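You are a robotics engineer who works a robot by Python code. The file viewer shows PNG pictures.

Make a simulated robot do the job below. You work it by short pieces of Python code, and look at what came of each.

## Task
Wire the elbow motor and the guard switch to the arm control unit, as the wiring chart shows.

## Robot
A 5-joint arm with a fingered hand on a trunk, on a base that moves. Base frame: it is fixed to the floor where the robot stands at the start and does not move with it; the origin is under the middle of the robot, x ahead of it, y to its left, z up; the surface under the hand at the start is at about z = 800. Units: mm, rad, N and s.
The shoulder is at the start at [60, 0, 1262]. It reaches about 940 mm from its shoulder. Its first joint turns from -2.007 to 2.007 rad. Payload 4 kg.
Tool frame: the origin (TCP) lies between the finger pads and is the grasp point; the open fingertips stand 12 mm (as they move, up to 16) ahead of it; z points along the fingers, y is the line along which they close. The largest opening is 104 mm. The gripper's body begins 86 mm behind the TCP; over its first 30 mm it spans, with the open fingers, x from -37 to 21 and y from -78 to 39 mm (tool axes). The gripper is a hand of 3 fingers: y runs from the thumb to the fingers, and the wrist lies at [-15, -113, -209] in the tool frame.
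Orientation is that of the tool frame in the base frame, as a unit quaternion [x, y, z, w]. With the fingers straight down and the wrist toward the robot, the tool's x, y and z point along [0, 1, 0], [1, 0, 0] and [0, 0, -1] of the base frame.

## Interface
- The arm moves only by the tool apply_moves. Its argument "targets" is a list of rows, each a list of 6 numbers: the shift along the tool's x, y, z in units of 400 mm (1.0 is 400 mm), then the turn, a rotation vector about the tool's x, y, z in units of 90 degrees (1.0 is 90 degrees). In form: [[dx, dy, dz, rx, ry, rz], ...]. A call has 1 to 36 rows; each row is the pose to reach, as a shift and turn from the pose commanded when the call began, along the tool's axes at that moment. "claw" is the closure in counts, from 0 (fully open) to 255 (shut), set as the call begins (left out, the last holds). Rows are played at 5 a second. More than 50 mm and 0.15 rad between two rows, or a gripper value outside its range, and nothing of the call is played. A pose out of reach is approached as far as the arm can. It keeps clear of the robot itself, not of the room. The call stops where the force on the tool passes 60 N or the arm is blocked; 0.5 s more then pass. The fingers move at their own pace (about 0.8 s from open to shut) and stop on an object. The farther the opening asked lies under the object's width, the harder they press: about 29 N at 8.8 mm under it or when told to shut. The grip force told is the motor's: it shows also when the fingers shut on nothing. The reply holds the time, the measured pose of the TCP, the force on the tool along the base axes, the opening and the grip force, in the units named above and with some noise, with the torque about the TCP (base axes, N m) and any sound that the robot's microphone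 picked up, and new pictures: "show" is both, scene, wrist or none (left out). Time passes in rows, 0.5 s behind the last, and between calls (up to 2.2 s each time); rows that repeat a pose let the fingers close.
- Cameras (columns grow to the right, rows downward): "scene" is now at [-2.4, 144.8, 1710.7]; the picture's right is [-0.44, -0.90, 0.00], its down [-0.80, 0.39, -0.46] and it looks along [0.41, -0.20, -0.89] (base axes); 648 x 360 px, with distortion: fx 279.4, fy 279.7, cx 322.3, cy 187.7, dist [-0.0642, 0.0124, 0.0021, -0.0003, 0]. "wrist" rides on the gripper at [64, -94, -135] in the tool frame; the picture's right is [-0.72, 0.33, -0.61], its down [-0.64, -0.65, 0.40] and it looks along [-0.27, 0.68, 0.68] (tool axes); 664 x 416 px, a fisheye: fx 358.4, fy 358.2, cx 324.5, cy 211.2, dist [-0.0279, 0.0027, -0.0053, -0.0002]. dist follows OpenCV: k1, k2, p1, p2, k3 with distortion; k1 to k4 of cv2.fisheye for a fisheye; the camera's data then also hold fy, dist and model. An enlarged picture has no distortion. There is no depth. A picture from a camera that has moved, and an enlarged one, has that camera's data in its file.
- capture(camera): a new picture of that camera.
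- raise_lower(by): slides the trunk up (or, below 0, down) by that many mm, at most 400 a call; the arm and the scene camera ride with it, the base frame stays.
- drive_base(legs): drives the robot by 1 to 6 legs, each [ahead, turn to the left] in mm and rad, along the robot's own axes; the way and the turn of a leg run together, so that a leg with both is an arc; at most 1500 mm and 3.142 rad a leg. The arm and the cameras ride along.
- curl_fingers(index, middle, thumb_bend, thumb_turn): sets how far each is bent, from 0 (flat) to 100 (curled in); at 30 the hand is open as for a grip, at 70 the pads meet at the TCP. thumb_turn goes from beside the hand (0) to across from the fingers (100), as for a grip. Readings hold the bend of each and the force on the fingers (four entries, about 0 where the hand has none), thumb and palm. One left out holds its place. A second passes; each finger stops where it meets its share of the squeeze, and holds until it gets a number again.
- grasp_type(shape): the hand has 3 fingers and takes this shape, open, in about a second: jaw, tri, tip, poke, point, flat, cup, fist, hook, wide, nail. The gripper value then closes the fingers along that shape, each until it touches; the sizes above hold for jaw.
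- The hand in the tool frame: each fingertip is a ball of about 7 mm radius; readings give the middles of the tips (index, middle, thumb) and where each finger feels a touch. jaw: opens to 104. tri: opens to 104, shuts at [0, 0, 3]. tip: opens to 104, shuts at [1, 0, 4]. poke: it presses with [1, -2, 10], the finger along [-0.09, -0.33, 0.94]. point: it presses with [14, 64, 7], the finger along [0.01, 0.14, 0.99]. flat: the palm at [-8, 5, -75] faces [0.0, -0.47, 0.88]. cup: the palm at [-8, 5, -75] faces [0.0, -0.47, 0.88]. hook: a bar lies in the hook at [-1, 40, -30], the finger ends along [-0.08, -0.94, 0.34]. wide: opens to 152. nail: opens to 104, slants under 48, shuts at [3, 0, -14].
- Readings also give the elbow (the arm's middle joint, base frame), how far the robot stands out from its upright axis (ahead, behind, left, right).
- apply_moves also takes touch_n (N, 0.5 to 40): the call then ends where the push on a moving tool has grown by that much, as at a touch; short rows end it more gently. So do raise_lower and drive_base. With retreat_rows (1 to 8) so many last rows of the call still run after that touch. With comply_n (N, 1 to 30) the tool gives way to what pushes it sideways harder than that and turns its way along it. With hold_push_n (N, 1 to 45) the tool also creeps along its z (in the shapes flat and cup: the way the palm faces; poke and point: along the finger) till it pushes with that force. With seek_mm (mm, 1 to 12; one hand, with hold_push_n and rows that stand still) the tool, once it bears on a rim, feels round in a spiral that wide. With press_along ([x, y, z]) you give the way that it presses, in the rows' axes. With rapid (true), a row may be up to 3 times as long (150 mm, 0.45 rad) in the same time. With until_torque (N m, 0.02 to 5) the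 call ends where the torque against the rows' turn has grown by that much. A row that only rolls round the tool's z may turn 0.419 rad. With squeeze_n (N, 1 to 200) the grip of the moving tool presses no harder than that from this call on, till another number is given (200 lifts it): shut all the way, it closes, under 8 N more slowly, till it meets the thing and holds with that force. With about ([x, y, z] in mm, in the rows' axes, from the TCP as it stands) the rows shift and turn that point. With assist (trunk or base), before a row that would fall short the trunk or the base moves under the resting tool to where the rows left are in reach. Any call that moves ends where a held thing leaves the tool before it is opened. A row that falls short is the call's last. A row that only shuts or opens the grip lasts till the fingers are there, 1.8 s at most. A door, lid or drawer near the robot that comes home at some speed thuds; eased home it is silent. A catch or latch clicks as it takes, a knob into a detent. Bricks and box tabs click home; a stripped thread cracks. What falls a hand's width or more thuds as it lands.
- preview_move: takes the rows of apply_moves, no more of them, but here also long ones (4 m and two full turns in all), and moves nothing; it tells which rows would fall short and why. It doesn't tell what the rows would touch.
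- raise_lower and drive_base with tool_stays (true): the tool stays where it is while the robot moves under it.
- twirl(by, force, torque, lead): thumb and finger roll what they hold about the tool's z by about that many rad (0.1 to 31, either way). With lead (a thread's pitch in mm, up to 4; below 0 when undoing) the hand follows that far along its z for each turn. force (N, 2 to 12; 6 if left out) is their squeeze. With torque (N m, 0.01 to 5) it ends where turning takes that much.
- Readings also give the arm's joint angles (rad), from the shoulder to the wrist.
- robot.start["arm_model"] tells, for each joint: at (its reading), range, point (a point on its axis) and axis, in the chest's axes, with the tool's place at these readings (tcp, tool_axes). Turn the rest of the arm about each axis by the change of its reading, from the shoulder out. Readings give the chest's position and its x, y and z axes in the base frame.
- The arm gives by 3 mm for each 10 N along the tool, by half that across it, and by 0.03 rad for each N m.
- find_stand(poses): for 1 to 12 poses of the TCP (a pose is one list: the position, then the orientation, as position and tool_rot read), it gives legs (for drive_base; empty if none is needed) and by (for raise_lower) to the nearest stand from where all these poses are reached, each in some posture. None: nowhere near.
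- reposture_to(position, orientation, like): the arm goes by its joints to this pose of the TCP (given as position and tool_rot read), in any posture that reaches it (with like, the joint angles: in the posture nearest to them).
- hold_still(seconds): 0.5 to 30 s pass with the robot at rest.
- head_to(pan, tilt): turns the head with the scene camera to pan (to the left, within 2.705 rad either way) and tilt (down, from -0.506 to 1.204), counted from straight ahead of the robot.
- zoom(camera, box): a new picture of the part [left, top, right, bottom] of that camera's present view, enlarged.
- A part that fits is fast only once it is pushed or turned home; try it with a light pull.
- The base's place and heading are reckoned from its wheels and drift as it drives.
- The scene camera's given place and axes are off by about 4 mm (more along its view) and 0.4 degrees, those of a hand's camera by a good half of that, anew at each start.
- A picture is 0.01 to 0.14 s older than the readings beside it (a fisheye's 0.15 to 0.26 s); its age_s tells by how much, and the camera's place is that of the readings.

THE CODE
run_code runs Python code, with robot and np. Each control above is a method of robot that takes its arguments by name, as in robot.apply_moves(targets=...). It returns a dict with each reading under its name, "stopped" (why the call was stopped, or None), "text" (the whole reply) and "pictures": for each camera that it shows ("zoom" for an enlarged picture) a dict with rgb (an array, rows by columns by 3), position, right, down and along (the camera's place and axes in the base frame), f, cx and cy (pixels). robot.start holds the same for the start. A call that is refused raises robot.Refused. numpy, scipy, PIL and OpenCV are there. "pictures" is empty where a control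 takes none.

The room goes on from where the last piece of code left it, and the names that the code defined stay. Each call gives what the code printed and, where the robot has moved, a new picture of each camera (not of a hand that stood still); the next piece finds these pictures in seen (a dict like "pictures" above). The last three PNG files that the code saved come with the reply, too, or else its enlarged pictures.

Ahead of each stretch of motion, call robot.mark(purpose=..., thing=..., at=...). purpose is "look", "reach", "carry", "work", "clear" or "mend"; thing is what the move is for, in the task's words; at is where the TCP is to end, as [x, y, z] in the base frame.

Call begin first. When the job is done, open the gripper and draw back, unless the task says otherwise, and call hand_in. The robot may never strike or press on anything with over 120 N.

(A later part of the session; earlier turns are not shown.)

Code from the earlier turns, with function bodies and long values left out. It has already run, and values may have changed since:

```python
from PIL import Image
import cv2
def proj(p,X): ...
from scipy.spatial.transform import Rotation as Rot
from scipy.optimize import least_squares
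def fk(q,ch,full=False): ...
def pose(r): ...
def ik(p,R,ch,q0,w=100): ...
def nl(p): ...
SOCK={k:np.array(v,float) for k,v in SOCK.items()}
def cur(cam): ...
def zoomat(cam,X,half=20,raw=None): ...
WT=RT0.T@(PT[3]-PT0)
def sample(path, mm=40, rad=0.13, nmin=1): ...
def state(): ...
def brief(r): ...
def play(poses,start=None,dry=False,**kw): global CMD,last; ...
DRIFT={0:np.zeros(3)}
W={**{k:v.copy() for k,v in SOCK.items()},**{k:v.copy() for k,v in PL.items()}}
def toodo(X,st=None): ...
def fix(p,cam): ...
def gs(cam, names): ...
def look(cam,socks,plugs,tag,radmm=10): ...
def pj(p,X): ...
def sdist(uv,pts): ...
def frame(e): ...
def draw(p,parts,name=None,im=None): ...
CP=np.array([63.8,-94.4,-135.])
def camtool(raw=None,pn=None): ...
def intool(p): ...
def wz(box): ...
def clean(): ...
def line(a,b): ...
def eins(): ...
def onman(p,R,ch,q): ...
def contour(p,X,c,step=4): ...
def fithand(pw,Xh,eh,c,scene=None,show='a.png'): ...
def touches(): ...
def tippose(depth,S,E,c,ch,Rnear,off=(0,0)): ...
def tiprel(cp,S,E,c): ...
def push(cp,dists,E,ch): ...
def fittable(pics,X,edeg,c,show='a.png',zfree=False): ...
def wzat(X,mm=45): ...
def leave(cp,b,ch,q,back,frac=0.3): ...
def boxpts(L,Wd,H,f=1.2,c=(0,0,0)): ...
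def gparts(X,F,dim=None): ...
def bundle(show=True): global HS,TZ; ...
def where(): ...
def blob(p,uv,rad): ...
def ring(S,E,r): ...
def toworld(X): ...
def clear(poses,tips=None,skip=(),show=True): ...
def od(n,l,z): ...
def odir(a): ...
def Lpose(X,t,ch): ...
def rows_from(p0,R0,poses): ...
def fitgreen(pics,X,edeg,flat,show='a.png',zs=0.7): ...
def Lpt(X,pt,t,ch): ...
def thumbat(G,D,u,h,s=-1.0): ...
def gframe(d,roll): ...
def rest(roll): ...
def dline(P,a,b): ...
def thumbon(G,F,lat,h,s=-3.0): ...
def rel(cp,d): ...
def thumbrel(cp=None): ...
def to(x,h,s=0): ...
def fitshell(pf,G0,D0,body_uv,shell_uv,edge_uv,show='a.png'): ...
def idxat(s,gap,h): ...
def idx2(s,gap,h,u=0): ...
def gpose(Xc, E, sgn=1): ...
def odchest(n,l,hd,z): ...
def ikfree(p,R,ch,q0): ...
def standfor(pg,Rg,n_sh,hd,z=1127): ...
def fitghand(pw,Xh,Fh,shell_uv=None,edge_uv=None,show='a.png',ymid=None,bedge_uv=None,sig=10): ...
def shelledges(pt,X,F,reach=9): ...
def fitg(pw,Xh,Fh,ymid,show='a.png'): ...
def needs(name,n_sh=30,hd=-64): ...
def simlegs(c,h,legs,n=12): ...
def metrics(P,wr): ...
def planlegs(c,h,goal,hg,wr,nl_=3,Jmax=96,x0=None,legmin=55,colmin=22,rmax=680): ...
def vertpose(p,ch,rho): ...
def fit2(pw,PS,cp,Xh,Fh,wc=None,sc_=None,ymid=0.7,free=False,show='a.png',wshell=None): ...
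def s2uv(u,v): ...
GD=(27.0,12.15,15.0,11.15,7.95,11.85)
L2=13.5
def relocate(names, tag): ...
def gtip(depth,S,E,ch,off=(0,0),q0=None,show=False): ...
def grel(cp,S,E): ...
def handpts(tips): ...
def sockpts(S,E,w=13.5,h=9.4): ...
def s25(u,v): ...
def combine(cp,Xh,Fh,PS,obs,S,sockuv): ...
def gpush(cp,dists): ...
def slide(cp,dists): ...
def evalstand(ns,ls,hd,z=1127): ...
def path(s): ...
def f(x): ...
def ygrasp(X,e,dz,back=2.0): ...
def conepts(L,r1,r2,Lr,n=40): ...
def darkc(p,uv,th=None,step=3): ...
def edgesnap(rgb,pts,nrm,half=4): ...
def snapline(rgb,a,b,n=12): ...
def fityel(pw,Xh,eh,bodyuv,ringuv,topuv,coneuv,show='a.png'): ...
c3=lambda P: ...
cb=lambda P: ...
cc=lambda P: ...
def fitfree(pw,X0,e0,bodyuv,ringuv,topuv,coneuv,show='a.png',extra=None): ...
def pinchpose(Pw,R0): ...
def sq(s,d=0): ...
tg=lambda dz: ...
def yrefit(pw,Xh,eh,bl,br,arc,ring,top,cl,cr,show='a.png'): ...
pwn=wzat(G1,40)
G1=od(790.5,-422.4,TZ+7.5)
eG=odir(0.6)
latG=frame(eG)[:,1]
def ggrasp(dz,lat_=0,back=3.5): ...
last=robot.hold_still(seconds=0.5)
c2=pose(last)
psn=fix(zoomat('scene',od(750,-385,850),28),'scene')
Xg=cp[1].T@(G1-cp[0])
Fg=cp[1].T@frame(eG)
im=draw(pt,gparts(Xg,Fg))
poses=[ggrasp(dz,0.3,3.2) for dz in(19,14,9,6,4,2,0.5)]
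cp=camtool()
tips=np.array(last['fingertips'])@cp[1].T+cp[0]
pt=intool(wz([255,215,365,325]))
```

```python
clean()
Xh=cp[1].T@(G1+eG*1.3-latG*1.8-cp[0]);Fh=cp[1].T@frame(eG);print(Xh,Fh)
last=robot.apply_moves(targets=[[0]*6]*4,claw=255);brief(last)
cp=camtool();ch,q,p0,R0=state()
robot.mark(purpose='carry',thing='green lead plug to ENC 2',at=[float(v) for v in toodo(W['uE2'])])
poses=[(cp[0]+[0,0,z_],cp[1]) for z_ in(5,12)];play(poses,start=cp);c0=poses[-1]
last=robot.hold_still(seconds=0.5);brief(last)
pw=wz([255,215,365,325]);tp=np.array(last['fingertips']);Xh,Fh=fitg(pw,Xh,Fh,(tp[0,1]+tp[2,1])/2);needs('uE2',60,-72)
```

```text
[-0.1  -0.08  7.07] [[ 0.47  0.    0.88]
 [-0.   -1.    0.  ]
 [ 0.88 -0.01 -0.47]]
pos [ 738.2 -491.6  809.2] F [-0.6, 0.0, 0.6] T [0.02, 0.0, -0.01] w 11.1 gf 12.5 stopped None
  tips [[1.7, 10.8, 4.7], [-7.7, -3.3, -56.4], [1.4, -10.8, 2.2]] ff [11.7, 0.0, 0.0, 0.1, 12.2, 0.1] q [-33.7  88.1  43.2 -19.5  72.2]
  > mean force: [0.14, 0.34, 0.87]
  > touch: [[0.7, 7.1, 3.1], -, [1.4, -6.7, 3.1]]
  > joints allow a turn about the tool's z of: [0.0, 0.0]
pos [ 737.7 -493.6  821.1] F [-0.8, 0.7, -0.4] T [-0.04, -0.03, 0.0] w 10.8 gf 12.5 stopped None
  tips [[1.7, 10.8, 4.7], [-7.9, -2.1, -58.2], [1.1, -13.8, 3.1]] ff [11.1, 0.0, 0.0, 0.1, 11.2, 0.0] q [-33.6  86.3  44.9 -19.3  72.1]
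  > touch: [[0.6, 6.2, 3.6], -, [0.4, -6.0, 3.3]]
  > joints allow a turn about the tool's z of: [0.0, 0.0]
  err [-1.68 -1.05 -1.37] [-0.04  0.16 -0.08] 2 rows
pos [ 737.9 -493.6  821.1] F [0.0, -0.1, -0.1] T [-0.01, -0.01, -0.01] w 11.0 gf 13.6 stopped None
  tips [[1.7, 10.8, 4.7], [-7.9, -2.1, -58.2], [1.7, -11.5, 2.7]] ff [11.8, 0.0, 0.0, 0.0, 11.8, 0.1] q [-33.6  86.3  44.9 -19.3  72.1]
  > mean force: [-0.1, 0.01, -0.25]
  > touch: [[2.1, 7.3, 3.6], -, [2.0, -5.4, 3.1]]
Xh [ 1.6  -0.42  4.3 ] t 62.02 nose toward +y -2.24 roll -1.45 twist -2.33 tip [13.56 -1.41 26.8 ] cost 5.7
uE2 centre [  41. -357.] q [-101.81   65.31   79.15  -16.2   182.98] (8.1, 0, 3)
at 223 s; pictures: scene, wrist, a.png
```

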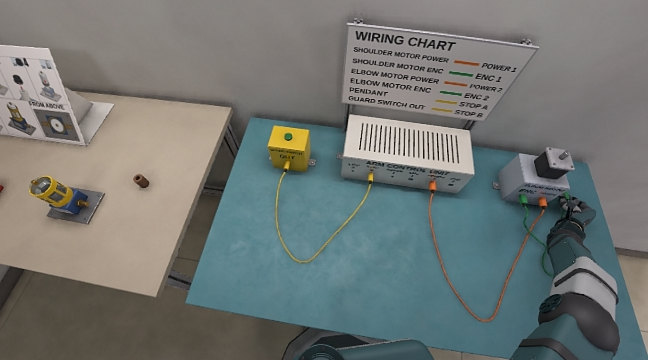

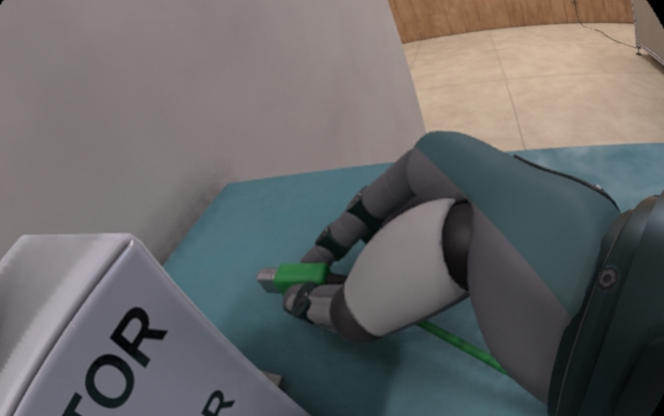

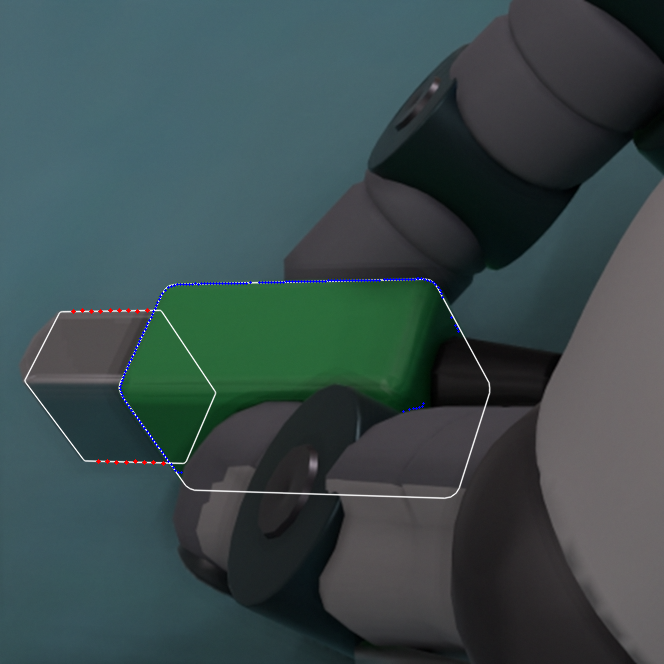

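```python
clean()
last=robot.curl_fingers(thumb_turn=98);brief(last)
last=robot.hold_still(seconds=1.0);brief(last)
pw=wz([255,215,365,325]);tp=np.array(last['fingertips']);Xh,Fh=fitg(pw,Xh,Fh,(tp[0,1]+tp[2,1])/2);needs('uE2',60,-72)
```

```text
pos [ 737.9 -493.6  821.1] F [1.2, -0.4, 0.1] T [0.02, 0.03, 0.02] w 7.4 gf 9.9 stopped None
  tips [[1.7, 10.8, 4.7], [-7.9, -2.1, -58.2], [5.7, -11.6, 2.8]] ff [10.3, 0.0, 0.1, 0.0, 10.3, 0.1] q [-33.6  86.3  44.9 -19.3  72.1]
  > mean force: [0.02, -0.08, -0.09]
  > touch: [[1.4, 6.9, 3.0], -, [4.0, -5.7, 3.4]]
pos [ 737.9 -493.6  821.1] F [-0.7, -0.5, 0.4] T [0.01, 0.02, -0.01] w 7.4 gf 10.1 stopped None
  tips [[1.7, 10.8, 4.7], [-7.9, -2.1, -58.2], [3.7, -11.2, 3.6]] ff [10.2, 0.0, 0.0, 0.1, 10.2, 0.1] q [-33.6  86.3  44.9 -19.3  72.1]
  > mean force: [0.14, -0.14, -0.03]
  > touch: [[1.8, 7.0, 3.1], -, [2.9, -6.3, 3.0]]
Xh [ 3.49 -0.19  4.38] t 61.33 nose toward +y 4.9 roll 8.26 twist 9.61 tip [15.68  1.99 26.67] cost 6.9
uE2 centre [  41. -252.] q [-93.89  61.44  91.68 -27.   168.08] (4.5, 0, 21)
at 225 s; pictures: scene, wrist, a.png
```

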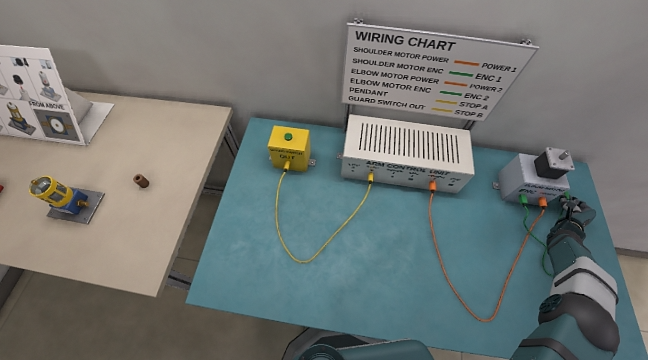

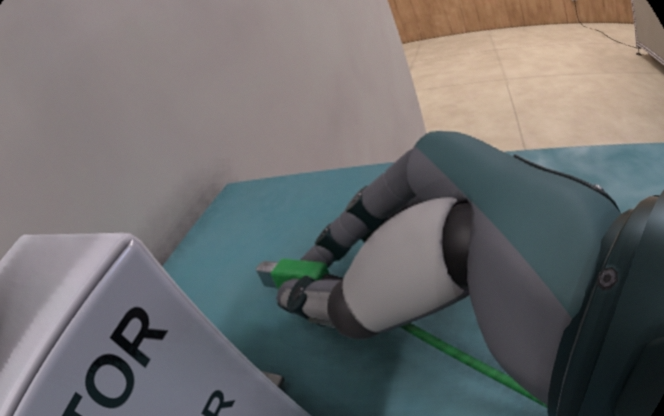

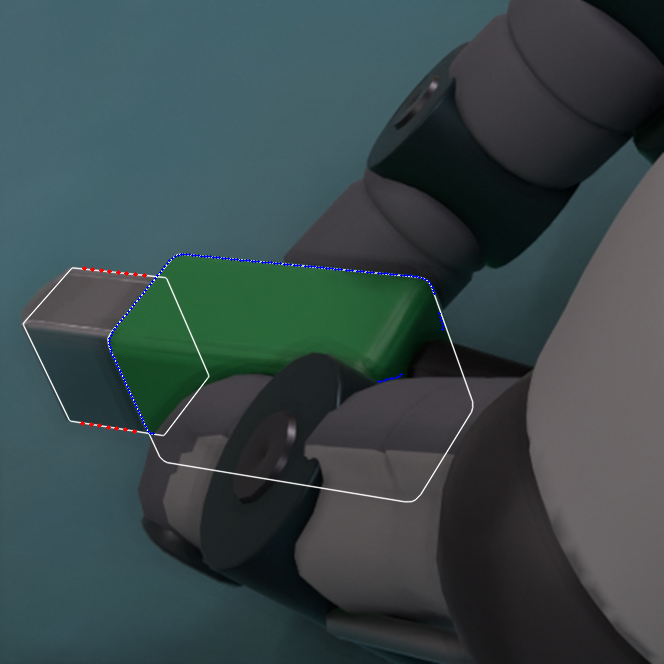

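```python
clean();ch,q,p0,R0=state();cp=camtool();c,h=where()
goal=np.array(needs('uE2',55,-70))
for lw in(-200,-250,-300):
    qv=vertpose(od(620,lw,888),ch,np.radians(100));pv,Rv=fk(qv,ch);wr=nl(toworld(pv+Rv@WT)[0]);print(lw,np.degrees(qv).round(1),wr.round())
    legs=planlegs(c,h,goal,-70,wr,x0=[[130,-.5],[150,0],[150,.55]],colmin=33,legmin=52,Jmax=96)
```

```text
base centre n,l,z [  93.2   154.62 1125.1 ] heading -73.91
uE2 centre [  34. -254.] q [-91.89  61.95  90.35 -26.18 168.08] (4.5, 0, 21)
-200 [-40.6  47.5  83.3  49.2 100. ] [ 585. -215. 1123.]
legs [[-108.846, -0.416], [367.665, -0.068], [156.909, 0.552]] end [  34.52 -254.46  -70.05] J 41.0 96.0 reach 538.0 658.0 leg 94.0 col 85.0
-250 [-36.7  51.6  75.3  53.1 100. ] [ 584. -263. 1123.]
legs [[-48.875, -0.448], [370.027, -0.013], [94.4, 0.528]] end [  34.52 -254.46  -70.05] J 37.0 96.0 reach 531.0 647.0 leg 94.0 col 75.0
-300 [-33.2  56.7  65.3  57.9 100. ] [ 583. -311. 1123.]
legs [[22.222, -0.477], [367.095, 0.051], [25.73, 0.493]] end [  34.52 -254.46  -70.04] J 33.0 96.0 reach 528.0 631.0 leg 94.0 col 67.0
at 225 s; pictures: none, as the robot has not moved
```

```python
goal=np.array(needs('uE2',92,-78))
qv=vertpose(od(618,-270,888),ch,np.radians(100));pv,Rv=fk(qv,ch);wr=nl(toworld(pv+Rv@WT)[0]);print(np.degrees(qv).round(1),wr.round())
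legs=planlegs(c,h,goal,-78,wr,x0=[[130,-.4],[150,0],[130,.35]],colmin=33,legmin=52,Jmax=99)
qs=ik(*cp,ch,q)[0];B0=cp[0];B1=cp[0]+od(-75,-5,55)-od(0,0,0);B2=od(640,-400,890);B3=pv
def g(s):
    p_=(1-s)**3*B0+3*s*(1-s)**2*B1+3*s*s*(1-s)*B2+s**3*B3;s2=np.clip((s-0.12)/0.88,0,1);s2=s2*s2*(3-2*s2)*0.5+s2*0.5
    qq=qs+(qv-qs)*s2
    return (p_,onman(p_,fk(qq,ch)[1],ch,qq)[0]) if s<1 else (pv,Rv)
poses=sample(g,mm=24,rad=0.1);print(len(poses));clear(poses)
print([np.round(nl(toworld(p_+R_@(Xh+Fh[:,0]*26))[0])).tolist() for p_,R_ in poses])
print([np.degrees(ik(*p_,ch,qs+(qv-qs)*i/len(poses))[0]).round().tolist() for i,p_ in enumerate(poses)][::2])
play(poses,start=cp,dry=True)
```

```text
uE2 centre [  80. -237.] q [-99.89  58.5   99.73 -32.11 168.08] (4.5, 0, 21)
[-35.1  53.2  72.1  54.6 100. ] [ 582. -282. 1123.]
legs [[-85.417, -0.27], [240.385, -0.125], [237.551, 0.323]] end [  79.56 -237.29  -78.04] J 35.0 80.0 reach 490.0 680.0 leg 70.0 col 104.0
16
{'motor': (15.4, 0, 9), 'table': (22.1, 0, 0), 'oM': (23.2, 0, 10)}
[[807.0, -429.0, 831.0], [787.0, -429.0, 844.0], [767.0, -427.0, 853.0], [751.0, -423.0, 859.0], [738.0, -418.0, 863.0], [726.0, -413.0, 866.0], [715.0, -406.0, 867.0], [705.0, -398.0, 869.0], [695.0, -389.0, 869.0], [685.0, -378.0, 869.0], [676.0, -365.0, 869.0], [666.0, -349.0, 869.0], [657.0, -330.0, 868.0], [649.0, -307.0, 867.0], [642.0, -284.0, 866.0], [640.0, -272.0, 865.0]]
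[[-33.0, 83.0, 50.0, -21.0, 72.0], [-32.0, 72.0, 65.0, -20.0, 73.0], [-31.0, 65.0, 71.0, -8.0, 77.0], [-30.0, 60.0, 73.0, 5.0, 80.0], [-30.0, 58.0, 72.0, 20.0, 84.0], [-31.0, 57.0, 70.0, 34.0, 88.0], [-32.0, 56.0, 68.0, 46.0, 93.0], [-34.0, 54.0, 71.0, 54.0, 99.0]]
16 rows; every row is in reach
fingertips at the last pose, as now bent (base frame): [[582.0, -327.0, 877.0], [554.0, -334.0, 935.0], [597.0, -318.0, 891.0]]
at 225 s; pictures: scene, wrist
```

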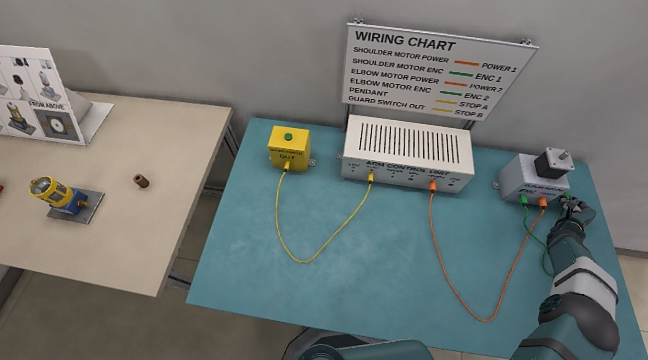

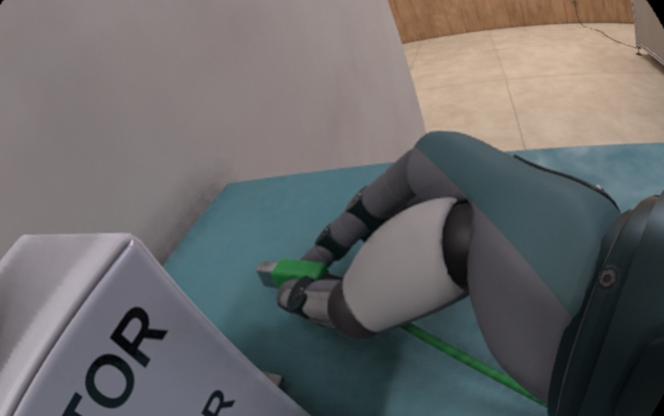

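```python
clean()
qv=vertpose(od(615,-230,890),ch,np.radians(103));pv,Rv=fk(qv,ch);wr=nl(toworld(pv+Rv@WT)[0]);B3=pv;B2=od(635,-400,895)
poses=sample(g,mm=24,rad=0.1);print(len(poses));clear(poses)
play(poses,start=cp)
last=robot.hold_still(seconds=0.5);brief(last)
cp=camtool();pw=wz([255,215,365,325]);PS=fix(zoomat('scene',cp[0]+cp[1]@Xh,12),'scene');tp=np.array(last['fingertips'])
Xh,Fh=fitg(pw,Xh,Fh,(tp[0,1]+tp[2,1])/2)
draw(PS,gparts(cp[0]+cp[1]@Xh,cp[1]@Fh),'b.png')
```

```text
17
{'motor': (15.3, 0, 9), 'table': (22.1, 0, 0), 'oM': (23.2, 0, 10)}
pos [ 587.2 -280.4  888.7] F [0.2, -0.5, 0.7] T [-0.03, 0.02, -0.01] w 7.3 gf 9.7 stopped None
  tips [[1.7, 10.8, 4.7], [-7.9, -2.1, -58.2], [3.7, -11.2, 3.6]] ff [10.3, 0.0, 0.1, 0.1, 10.1, 0.0] q [-38.2  48.6  81.1  50.4 103.3]
  > touch: [[1.8, 6.8, 3.9], -, [3.3, -5.4, 3.8]]
  > joints allow a turn about the tool's z of: [0.0, 0.0]
  err [-0.93  2.27 -1.3 ] [ 0.12  0.   -0.18] 17 rows
pos [ 587.1 -280.7  888.5] F [-0.4, 0.2, -0.3] T [0.04, 0.0, -0.04] w 7.3 gf 10.4 stopped None
  tips [[1.7, 10.8, 4.7], [-7.9, -2.1, -58.2], [3.7, -11.2, 3.6]] ff [10.3, 0.1, 0.0, 0.0, 10.2, 0.1] q [-38.2  48.7  81.   50.5 103.3]
  > mean force: [-0.24, -0.43, -0.34]
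  > touch: [[2.0, 6.0, 3.6], -, [3.0, -5.5, 3.1]]
Xh [3.4  0.16 4.81] t 61.31 nose toward +y 4.22 roll 6.53 twist 7.77 tip [15.61  2.04 27.12] cost 7.3
at 229 s; pictures: scene, wrist, a.png, b.png
```

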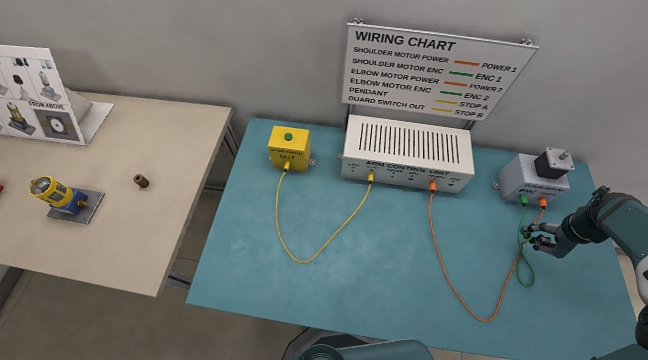

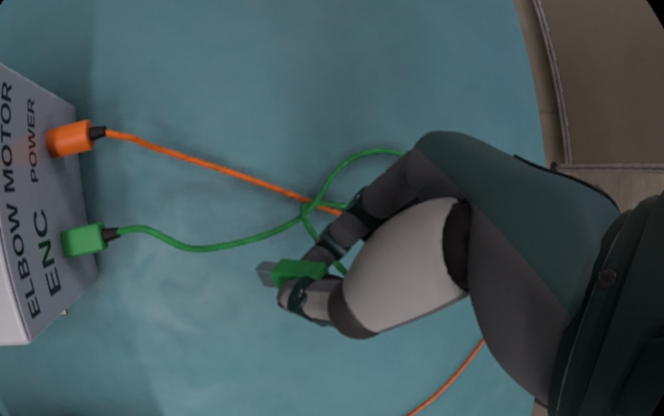

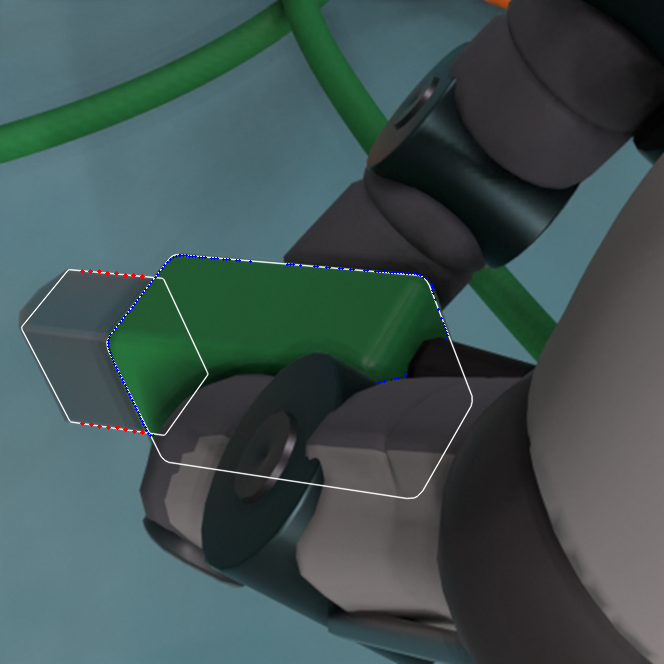

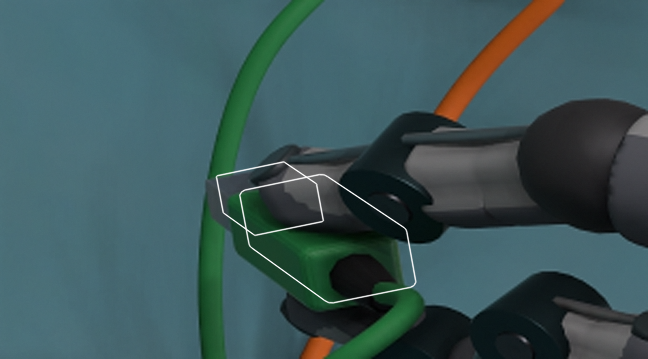

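```python
clean()
Image.fromarray(cv2.resize(PS['rgb'][130:340,180:450],None,fx=4,fy=4,interpolation=cv2.INTER_CUBIC)).save('a.png')
p_=fix(zoomat('scene',od(600,-270,830),55),'scene');Image.fromarray(cv2.resize(p_['rgb'],None,fx=2,fy=2,interpolation=cv2.INTER_CUBIC)).save('b.png')
Image.fromarray(cv2.resize(pw['rgb'][230:480,0:250],None,fx=4,fy=4,interpolation=cv2.INTER_CUBIC)).save('c.png')
```

```text
at 229 s; pictures: a.png, b.png, c.png
```

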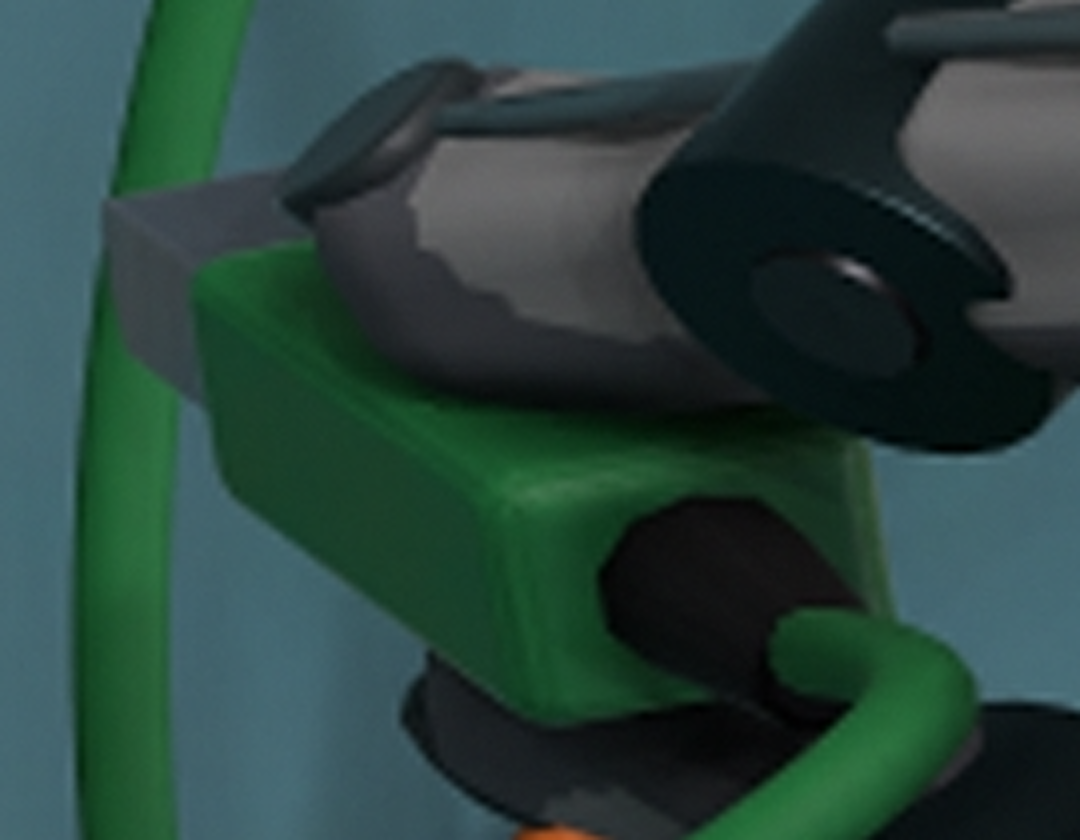

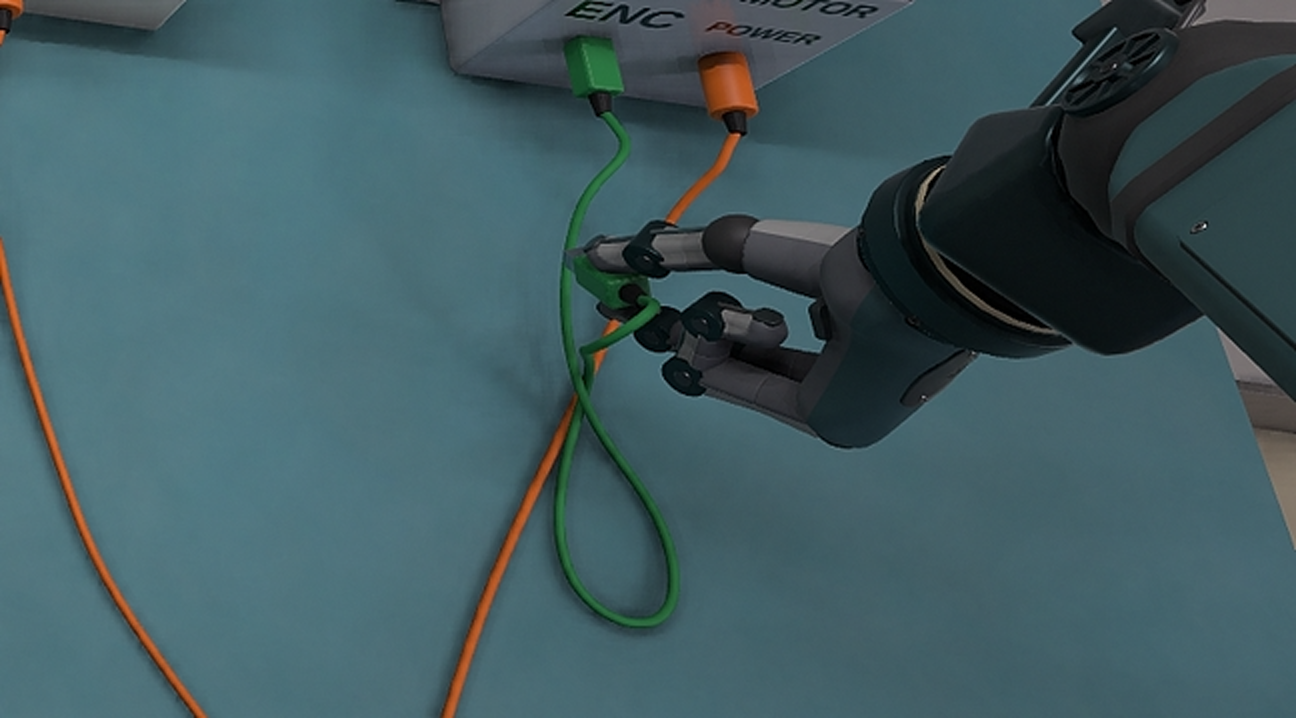

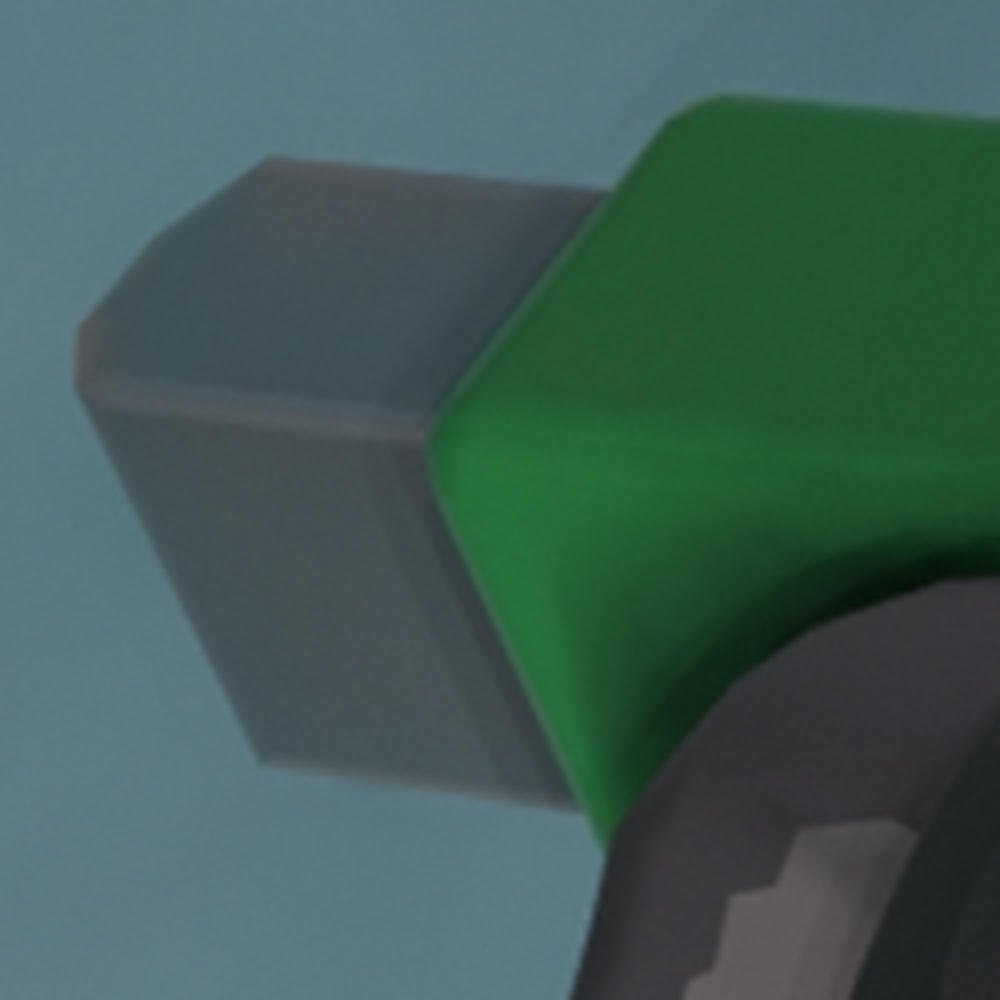

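```python
clean()
def fit3(pw,PS,cp,Xh,Fh,wcorn,sbody,sshell,ymid,show='a.png'):
    pt=intool(pw);cw,s=contour(pt,Xh,'g',3);su=shelledges(pt,Xh,Fh,12)
    s2=PS['f']/np.linalg.norm(cp[0]-PS['position'])
    def un(x): return x[:3],Rot.from_rotvec(np.radians(x[3:6])).as_matrix()@Fh
    cor=lambda X,F:np.array([[GD[0]/2+GD[3],a*GD[4]/2,b*GD[5]/2] for a in(-1,1) for b in(-1,1)])@F.T+X
    ids=[np.linalg.norm(pj(pt,cor(Xh,Fh))-u,axis=1).argmin() for u in wcorn]
    def f(x,k=0.15):
        X,F=un(x);B,Sh=gparts(X,F);d=sdist(pj(pt,B),cw)/s
        r=[np.sign(d)*np.sqrt(np.log1p((d/k)**2))*0.5,[(X[1]-ymid)/0.7],x[3:6]/10,x[6:8]/1.5]
        if len(su)>3:r.append(sdist(pj(pt,Sh),su)/s/0.15)
        r.append((pj(pt,cor(X,F)[ids])-wcorn).ravel()/s/0.2)
        Bw,Sw=gparts(cp[0]+cp[1]@X,cp[1]@F)
        r.append(sdist(pj(PS,Bw)+x[6:8]*s2,sbody)/s2/0.12);r.append(sdist(pj(PS,Sw)+x[6:8]*s2,sshell)/s2/0.15)
        return np.concatenate(r)
    b=least_squares(lambda x:f(x,0.6),np.r_[Xh,0,0,0,-1.5,0]);b=least_squares(f,b.x);X,F=un(b.x);sd=np.sqrt(np.diag(np.linalg.pinv(b.jac.T@b.jac)))
    P2=dict(PS);P2['cx']+=b.x[6]*s2;P2['cy']+=b.x[7]*s2;im=draw(P2,gparts(cp[0]+cp[1]@X,cp[1]@F))
    Image.fromarray(np.hstack([draw(pt,gparts(X,F)),cv2.resize(im[:,144:503],(664,664),interpolation=cv2.INTER_CUBIC)])).save(show)
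    e=F[:,0];print('Xh',X,'t',np.degrees(np.arctan2(e[2],e[0])).round(2),'nose+y',np.degrees(np.arcsin(e[1])).round(2),'roll',np.degrees(np.arcsin(F[1,2])).round(2),'tip',X+e*(L2+12),'shift',b.x[6:8],'sd',sd[:6],'cost',b.cost.round(1));return X,F
k4=lambda P,o:(np.array(P,float)+.5)/4-.5+o
sb=k4([(192,290),(205,266),(300,240),(208,400),(222,478),(235,497),(330,568),(430,645),(515,712),(550,727),(600,721),(690,703),(868,445),(880,530),(897,617)],[180,130])
ss=k4([(105,205),(190,186),(275,170),(116,290),(128,352),(165,382),(203,412)],[180,130])
wc=k4([(268,155),(75,385),(260,765)],[0,230])
Xh,Fh=fit3(pw,PS,cp,Xh,Fh,wc,sb,ss,0.2)
goal=np.array(needs('uE2',92,-78))
ch,q,p0,R0=state();c,h=where();wr=nl(toworld(cp[0]+cp[1]@WT)[0])
def f(x):
    legs=np.array([[x[0]*300,x[1]],[x[2]*300,x[3]]]);P=simlegs(c,h,legs);return np.r_[P[-1,:2]-goal,(P[-1,2]+78)*2,legs[:,1]/legs[:,0]*1000]
s_=least_squares(f,[.6,-.5,.6,.4]);legs=s_.x.reshape(2,2)*[300,1];P=simlegs(c,h,legs);J,re_,lg,col=metrics(P,wr);print(legs,P[::6],J.min(),J.max(),re_.min(),re_.max(),lg.min(),col.min())
```

```text
Xh [3.33 0.63 5.2 ] t 61.11 nose+y 3.07 roll 7.31 tip [15.63  1.99 27.49] shift [-2.3   1.44] sd [0.14 0.29 0.42 0.26 0.13 0.37] cost 59.1
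uE2 centre [  80. -251.] q [-101.03   58.14   98.63  -29.32  170.05] (8.3, 0, 20)
base centre n,l,z [  93.2   154.62 1125.1 ] heading -73.91
[[210.35  -0.59]
 [200.84   0.52]] [[  93.2   154.62  -73.91]
 [ 107.07   50.74  -90.89]
 [  90.    -52.66 -107.86]
 [  71.88 -151.15  -92.99]
 [  79.65 -250.99  -78.11]] 38.150597713062766 93.38811650862405 491.6229458800789 577.8609272412818 60.736644090386505 55.60859183582619
at 229 s; pictures: a.png
```

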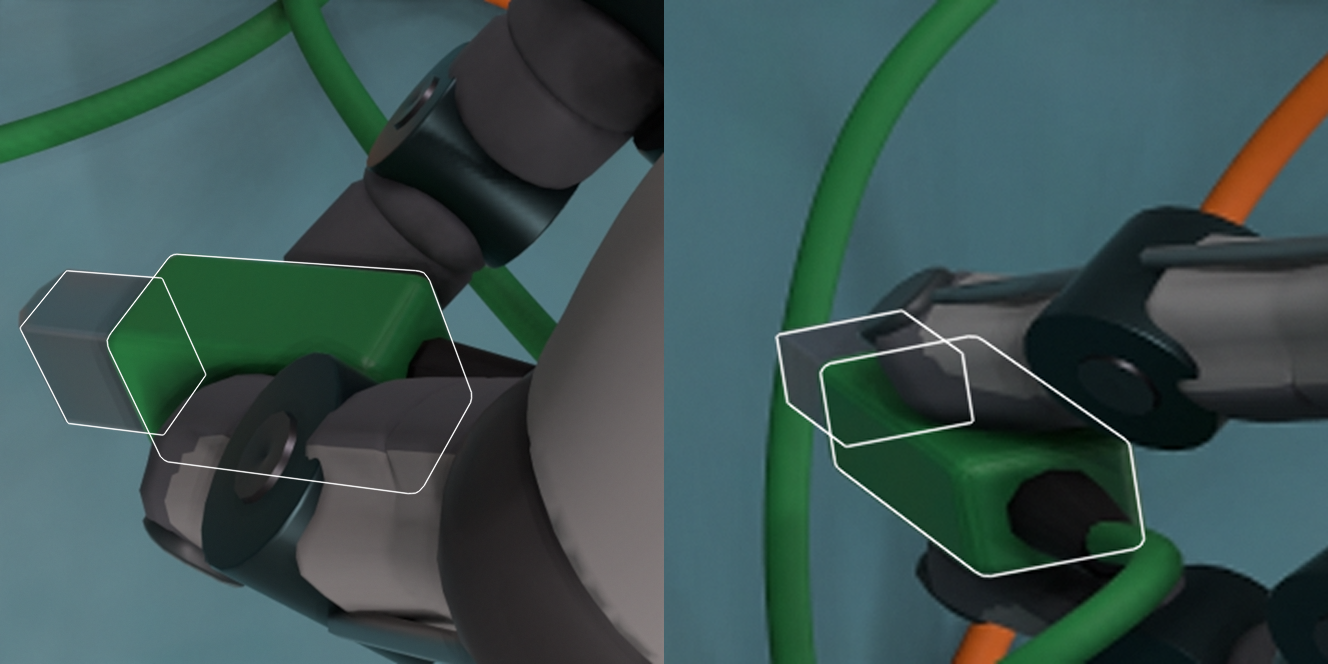

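```python
clean();goal=np.array([80,-247.])
s_=least_squares(f,[.6,-.5,.6,.4]);legs=s_.x.reshape(2,2)*[300,1];print(legs)
robot.mark(purpose='carry',thing='green lead plug to ENC 2',at=[float(v) for v in cp[0]])
last=robot.drive_base(legs=legs.round(3).tolist(),tool_stays=True);brief(last);CMD=None
STAND=7;DRIFT[7]=DRIFT[6].copy();where()
raw=cur('scene');im=cv2.resize(raw['rgb'],None,fx=4,fy=4,interpolation=cv2.INTER_CUBIC);gg=gs('scene',list(SOCK))
for k in SOCK:
    u=proj(raw,gg[k]);cv2.circle(im,(int(u[0]*4+1.5),int(u[1]*4+1.5)),2,(255,0,0),-1)
Image.fromarray(im[400:1000,500:1900]).save('a.png')
```

```text
[[208.29  -0.59]
 [198.85   0.52]]
pos [ 583.3 -292.4  889.3] F [0.1, -0.6, -0.1] T [0.05, 0.01, 0.01] w 7.3 gf 9.4 stopped None
  tips [[1.7, 10.8, 4.7], [-7.9, -2.1, -58.2], [3.7, -11.2, 3.6]] ff [10.3, 0.0, 0.0, 0.1, 10.2, 0.1] q [-85.3  36.8 103.9  39.5 146.6]
  > touch: [[1.3, 7.7, 3.7], -, [2.6, -6.2, 2.9]]
base centre n,l,z [  81.03 -252.23 1126.9 ] heading -78.13
at 239 s; pictures: scene, wrist, a.png
```

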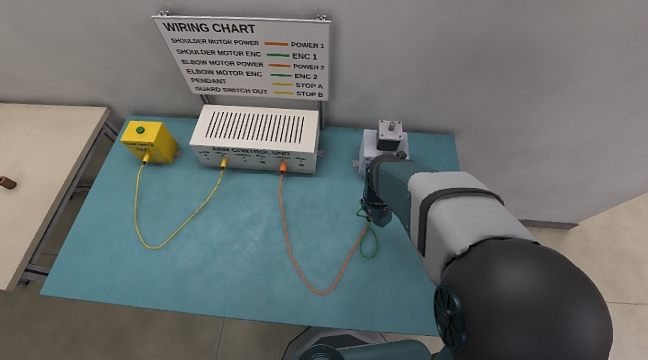

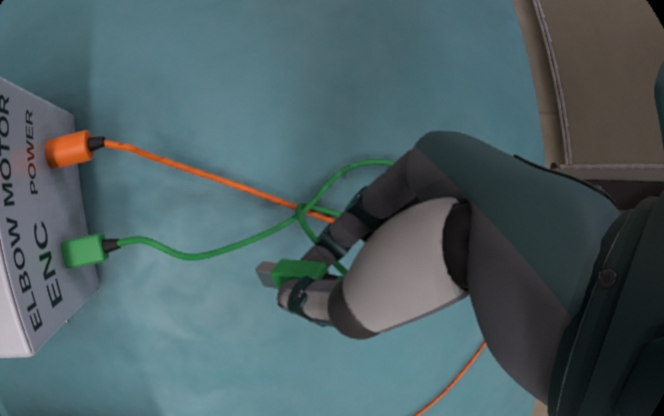

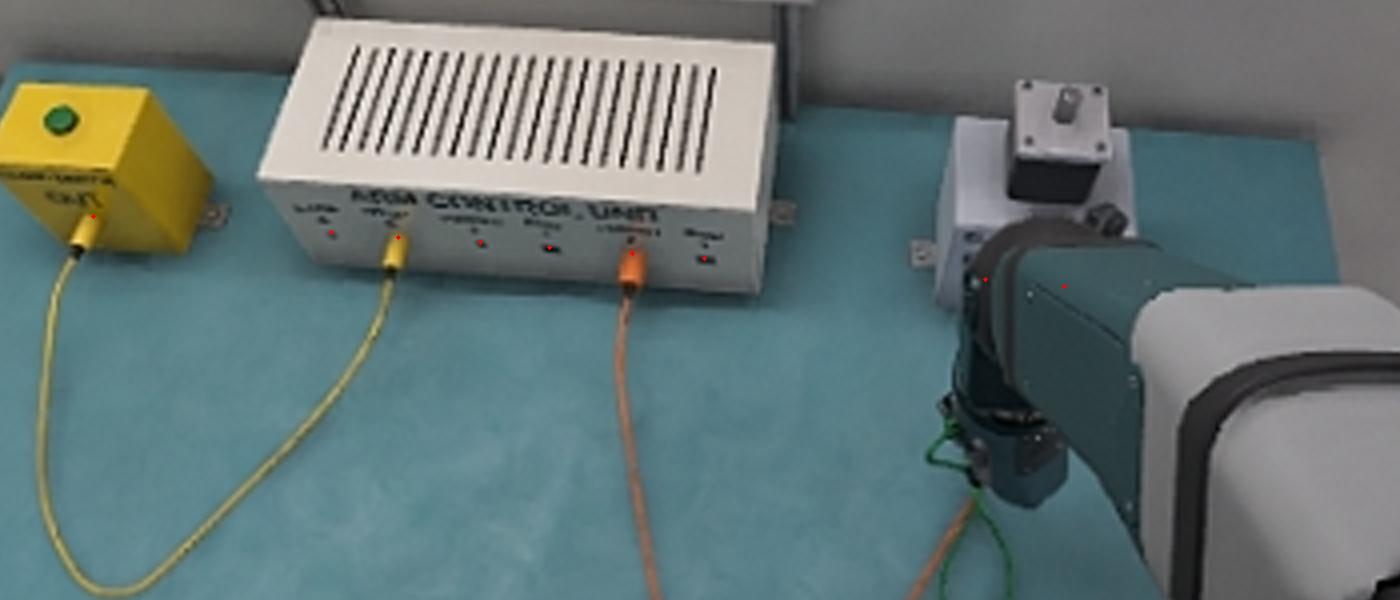

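```python
clean()
look('scene',['uA','uP1','uE1','uE2'],[],'s7',radmm=9);bundle();where()
ch,q,p0,R0=state();cp=camtool();S=toodo(W['uE2']);E=eins();F=frame(E)
q0=np.radians([-101,58,98,-29,169])
pE=gtip(12,S,E,ch,q0=q0,show=True);clear([pE])
pb=gtip(-32,S,E,ch,(0,22),q0=q0,show=True)
qs=ik(*cp,ch,q)[0];qb=ik(*pb,ch,q0)[0]
def g(s):
    qq=qs+(qb-qs)*s;p_=cp[0]+(pb[0]-cp[0])*s+(np.array([0,0,12.])-E*10)*np.sin(np.pi*s)
    return (p_,onman(p_,fk(qq,ch)[1],ch,qq)[0]) if s<1 else pb
poses=sample(g,mm=24,rad=0.1);print(len(poses));clear(poses)
print([np.round(nl(toworld(p_+R_@(Xh+Fh[:,0]*26))[0])).tolist() for p_,R_ in poses])
play(poses,start=cp,dry=True)
```

```text
uA [335.3 185.8] off mm [2.  2.7] area mm2 22.6 0.99
uP1 [329.  191.5] off mm [2.5 2.5] area mm2 27.2 1.0
uE1 [333.4 183. ] off mm [2.5 2.2] area mm2 69.7 0.96
uE2 [329.3 189.3] off mm [2.6 1.7] area mm2 66.6 0.96
cal {'scene': array([ 1.16, -3.52,  0.82,  0.3 , -0.03, -0.18]), 'wrist': array([-0.15, -0.3 ,  0.22, -0.04, -0.08,  0.2 ])}
table 799.79 hs 49.79 [0.77 0.43] drift [ 4.46 -0.08 -0.19] s5d [ 0.19 -0.33  0.04  0.03  0.02 -0.01]
rms 0.13 []
unit normal -5.370508665945266
base centre n,l,z [  82.16 -247.03 1126.9 ] heading -78.33
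depth 12 q [-101.14   57.83   99.45  -29.83  169.91] roll,pitch,yaw err [-0.09 -0.04 -0.14]
{'unit': (3.5, 0, 0), 'table': (8.2, 0, 20), 'oU': (37.6, 0, 1)}
depth -32 q [-102.65   51.41  109.85  -33.81  170.75] roll,pitch,yaw err [0.52 0.24 0.87]
11
{'table': (30.6, 10, 20), 'oU': (41.9, 10, 0)}
[[639.0, -230.0, 868.0], [646.0, -211.0, 872.0], [652.0, -191.0, 875.0], [660.0, -172.0, 878.0], [667.0, -152.0, 880.0], [676.0, -133.0, 880.0], [685.0, -114.0, 880.0], [695.0, -94.0, 878.0], [705.0, -76.0, 876.0], [715.0, -57.0, 873.0], [720.0, -48.0, 872.0]]
11 rows; every row is in reach
fingertips at the last pose, as now bent (base frame): [[679.0, -110.0, 862.0], [617.0, -126.0, 874.0], [678.0, -110.0, 884.0]]
at 239 s; pictures: scene, wrist, obs_scene.png
```

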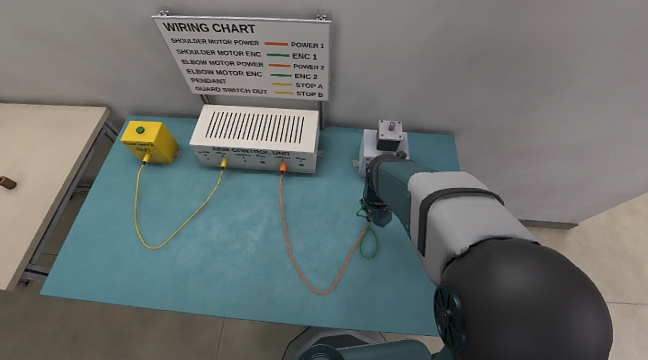

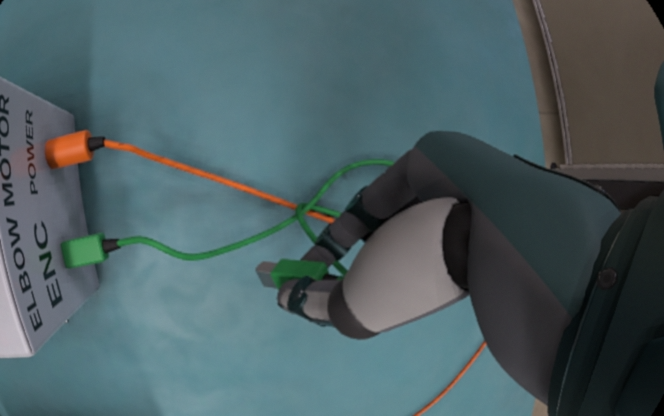

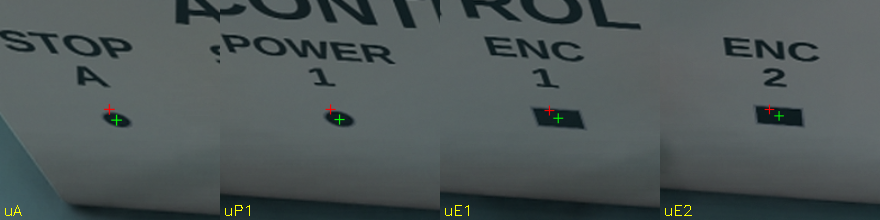

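```python
clean()
robot.mark(purpose='carry',thing='green lead plug to ENC 2',at=[float(v) for v in pb[0]])
play(poses,start=cp)
last=robot.hold_still(seconds=0.5);brief(last)
cp=camtool();pw=wz([255,215,365,325]);pt=intool(pw);draw(pt,gparts(Xh,Fh),'a.png')
look('wrist',['uE2','uE1'],[],'s7',radmm=8)
p_=fix(zoomat('scene',od(640,-150,830),60),'scene');Image.fromarray(cv2.resize(p_['rgb'],None,fx=2,fy=2,interpolation=cv2.INTER_CUBIC)).save('b.png')
```

```text
pos [ 675.3 -108.7  873.4] F [0.4, -0.1, -0.6] T [0.0, -0.01, 0.0] w 7.4 gf 10.2 stopped None
  tips [[1.7, 10.8, 4.7], [-7.9, -2.1, -58.2], [3.7, -11.2, 3.6]] ff [10.3, 0.0, 0.1, 0.0, 10.1, 0.1] q [-102.9   51.1  109.9  -33.6  171.1]
  > touch: [[1.9, 7.1, 3.7], -, [3.1, -6.2, 3.5]]
  > joints allow a turn about the tool's z of: [0.0, 0.0]
  err [-0.84  2.25  1.44] [ 0.24  0.19 -0.05] 11 rows
pos [ 675.1 -108.6  873.4] F [0.2, -0.1, 0.0] T [0.02, 0.02, 0.01] w 7.4 gf 10.8 stopped None
  tips [[1.7, 10.8, 4.7], [-7.9, -2.1, -58.2], [3.7, -11.2, 3.6]] ff [10.4, 0.1, 0.1, 0.0, 10.3, 0.0] q [-102.9   51.1  110.   -33.6  171.1]
  > mean force: [-0.06, -0.26, -0.13]
  > touch: [[2.3, 7.2, 3.8], -, [3.2, -5.7, 2.8]]
uE2 [353.5 339.1] off mm [0.3 1.5] area mm2 90.1 0.95
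uE1 [338.8 328.3] off mm [-0.   1.7] area mm2 79.2 0.96
at 242 s; pictures: scene, wrist, a.png, obs_wrist.png, b.png
```

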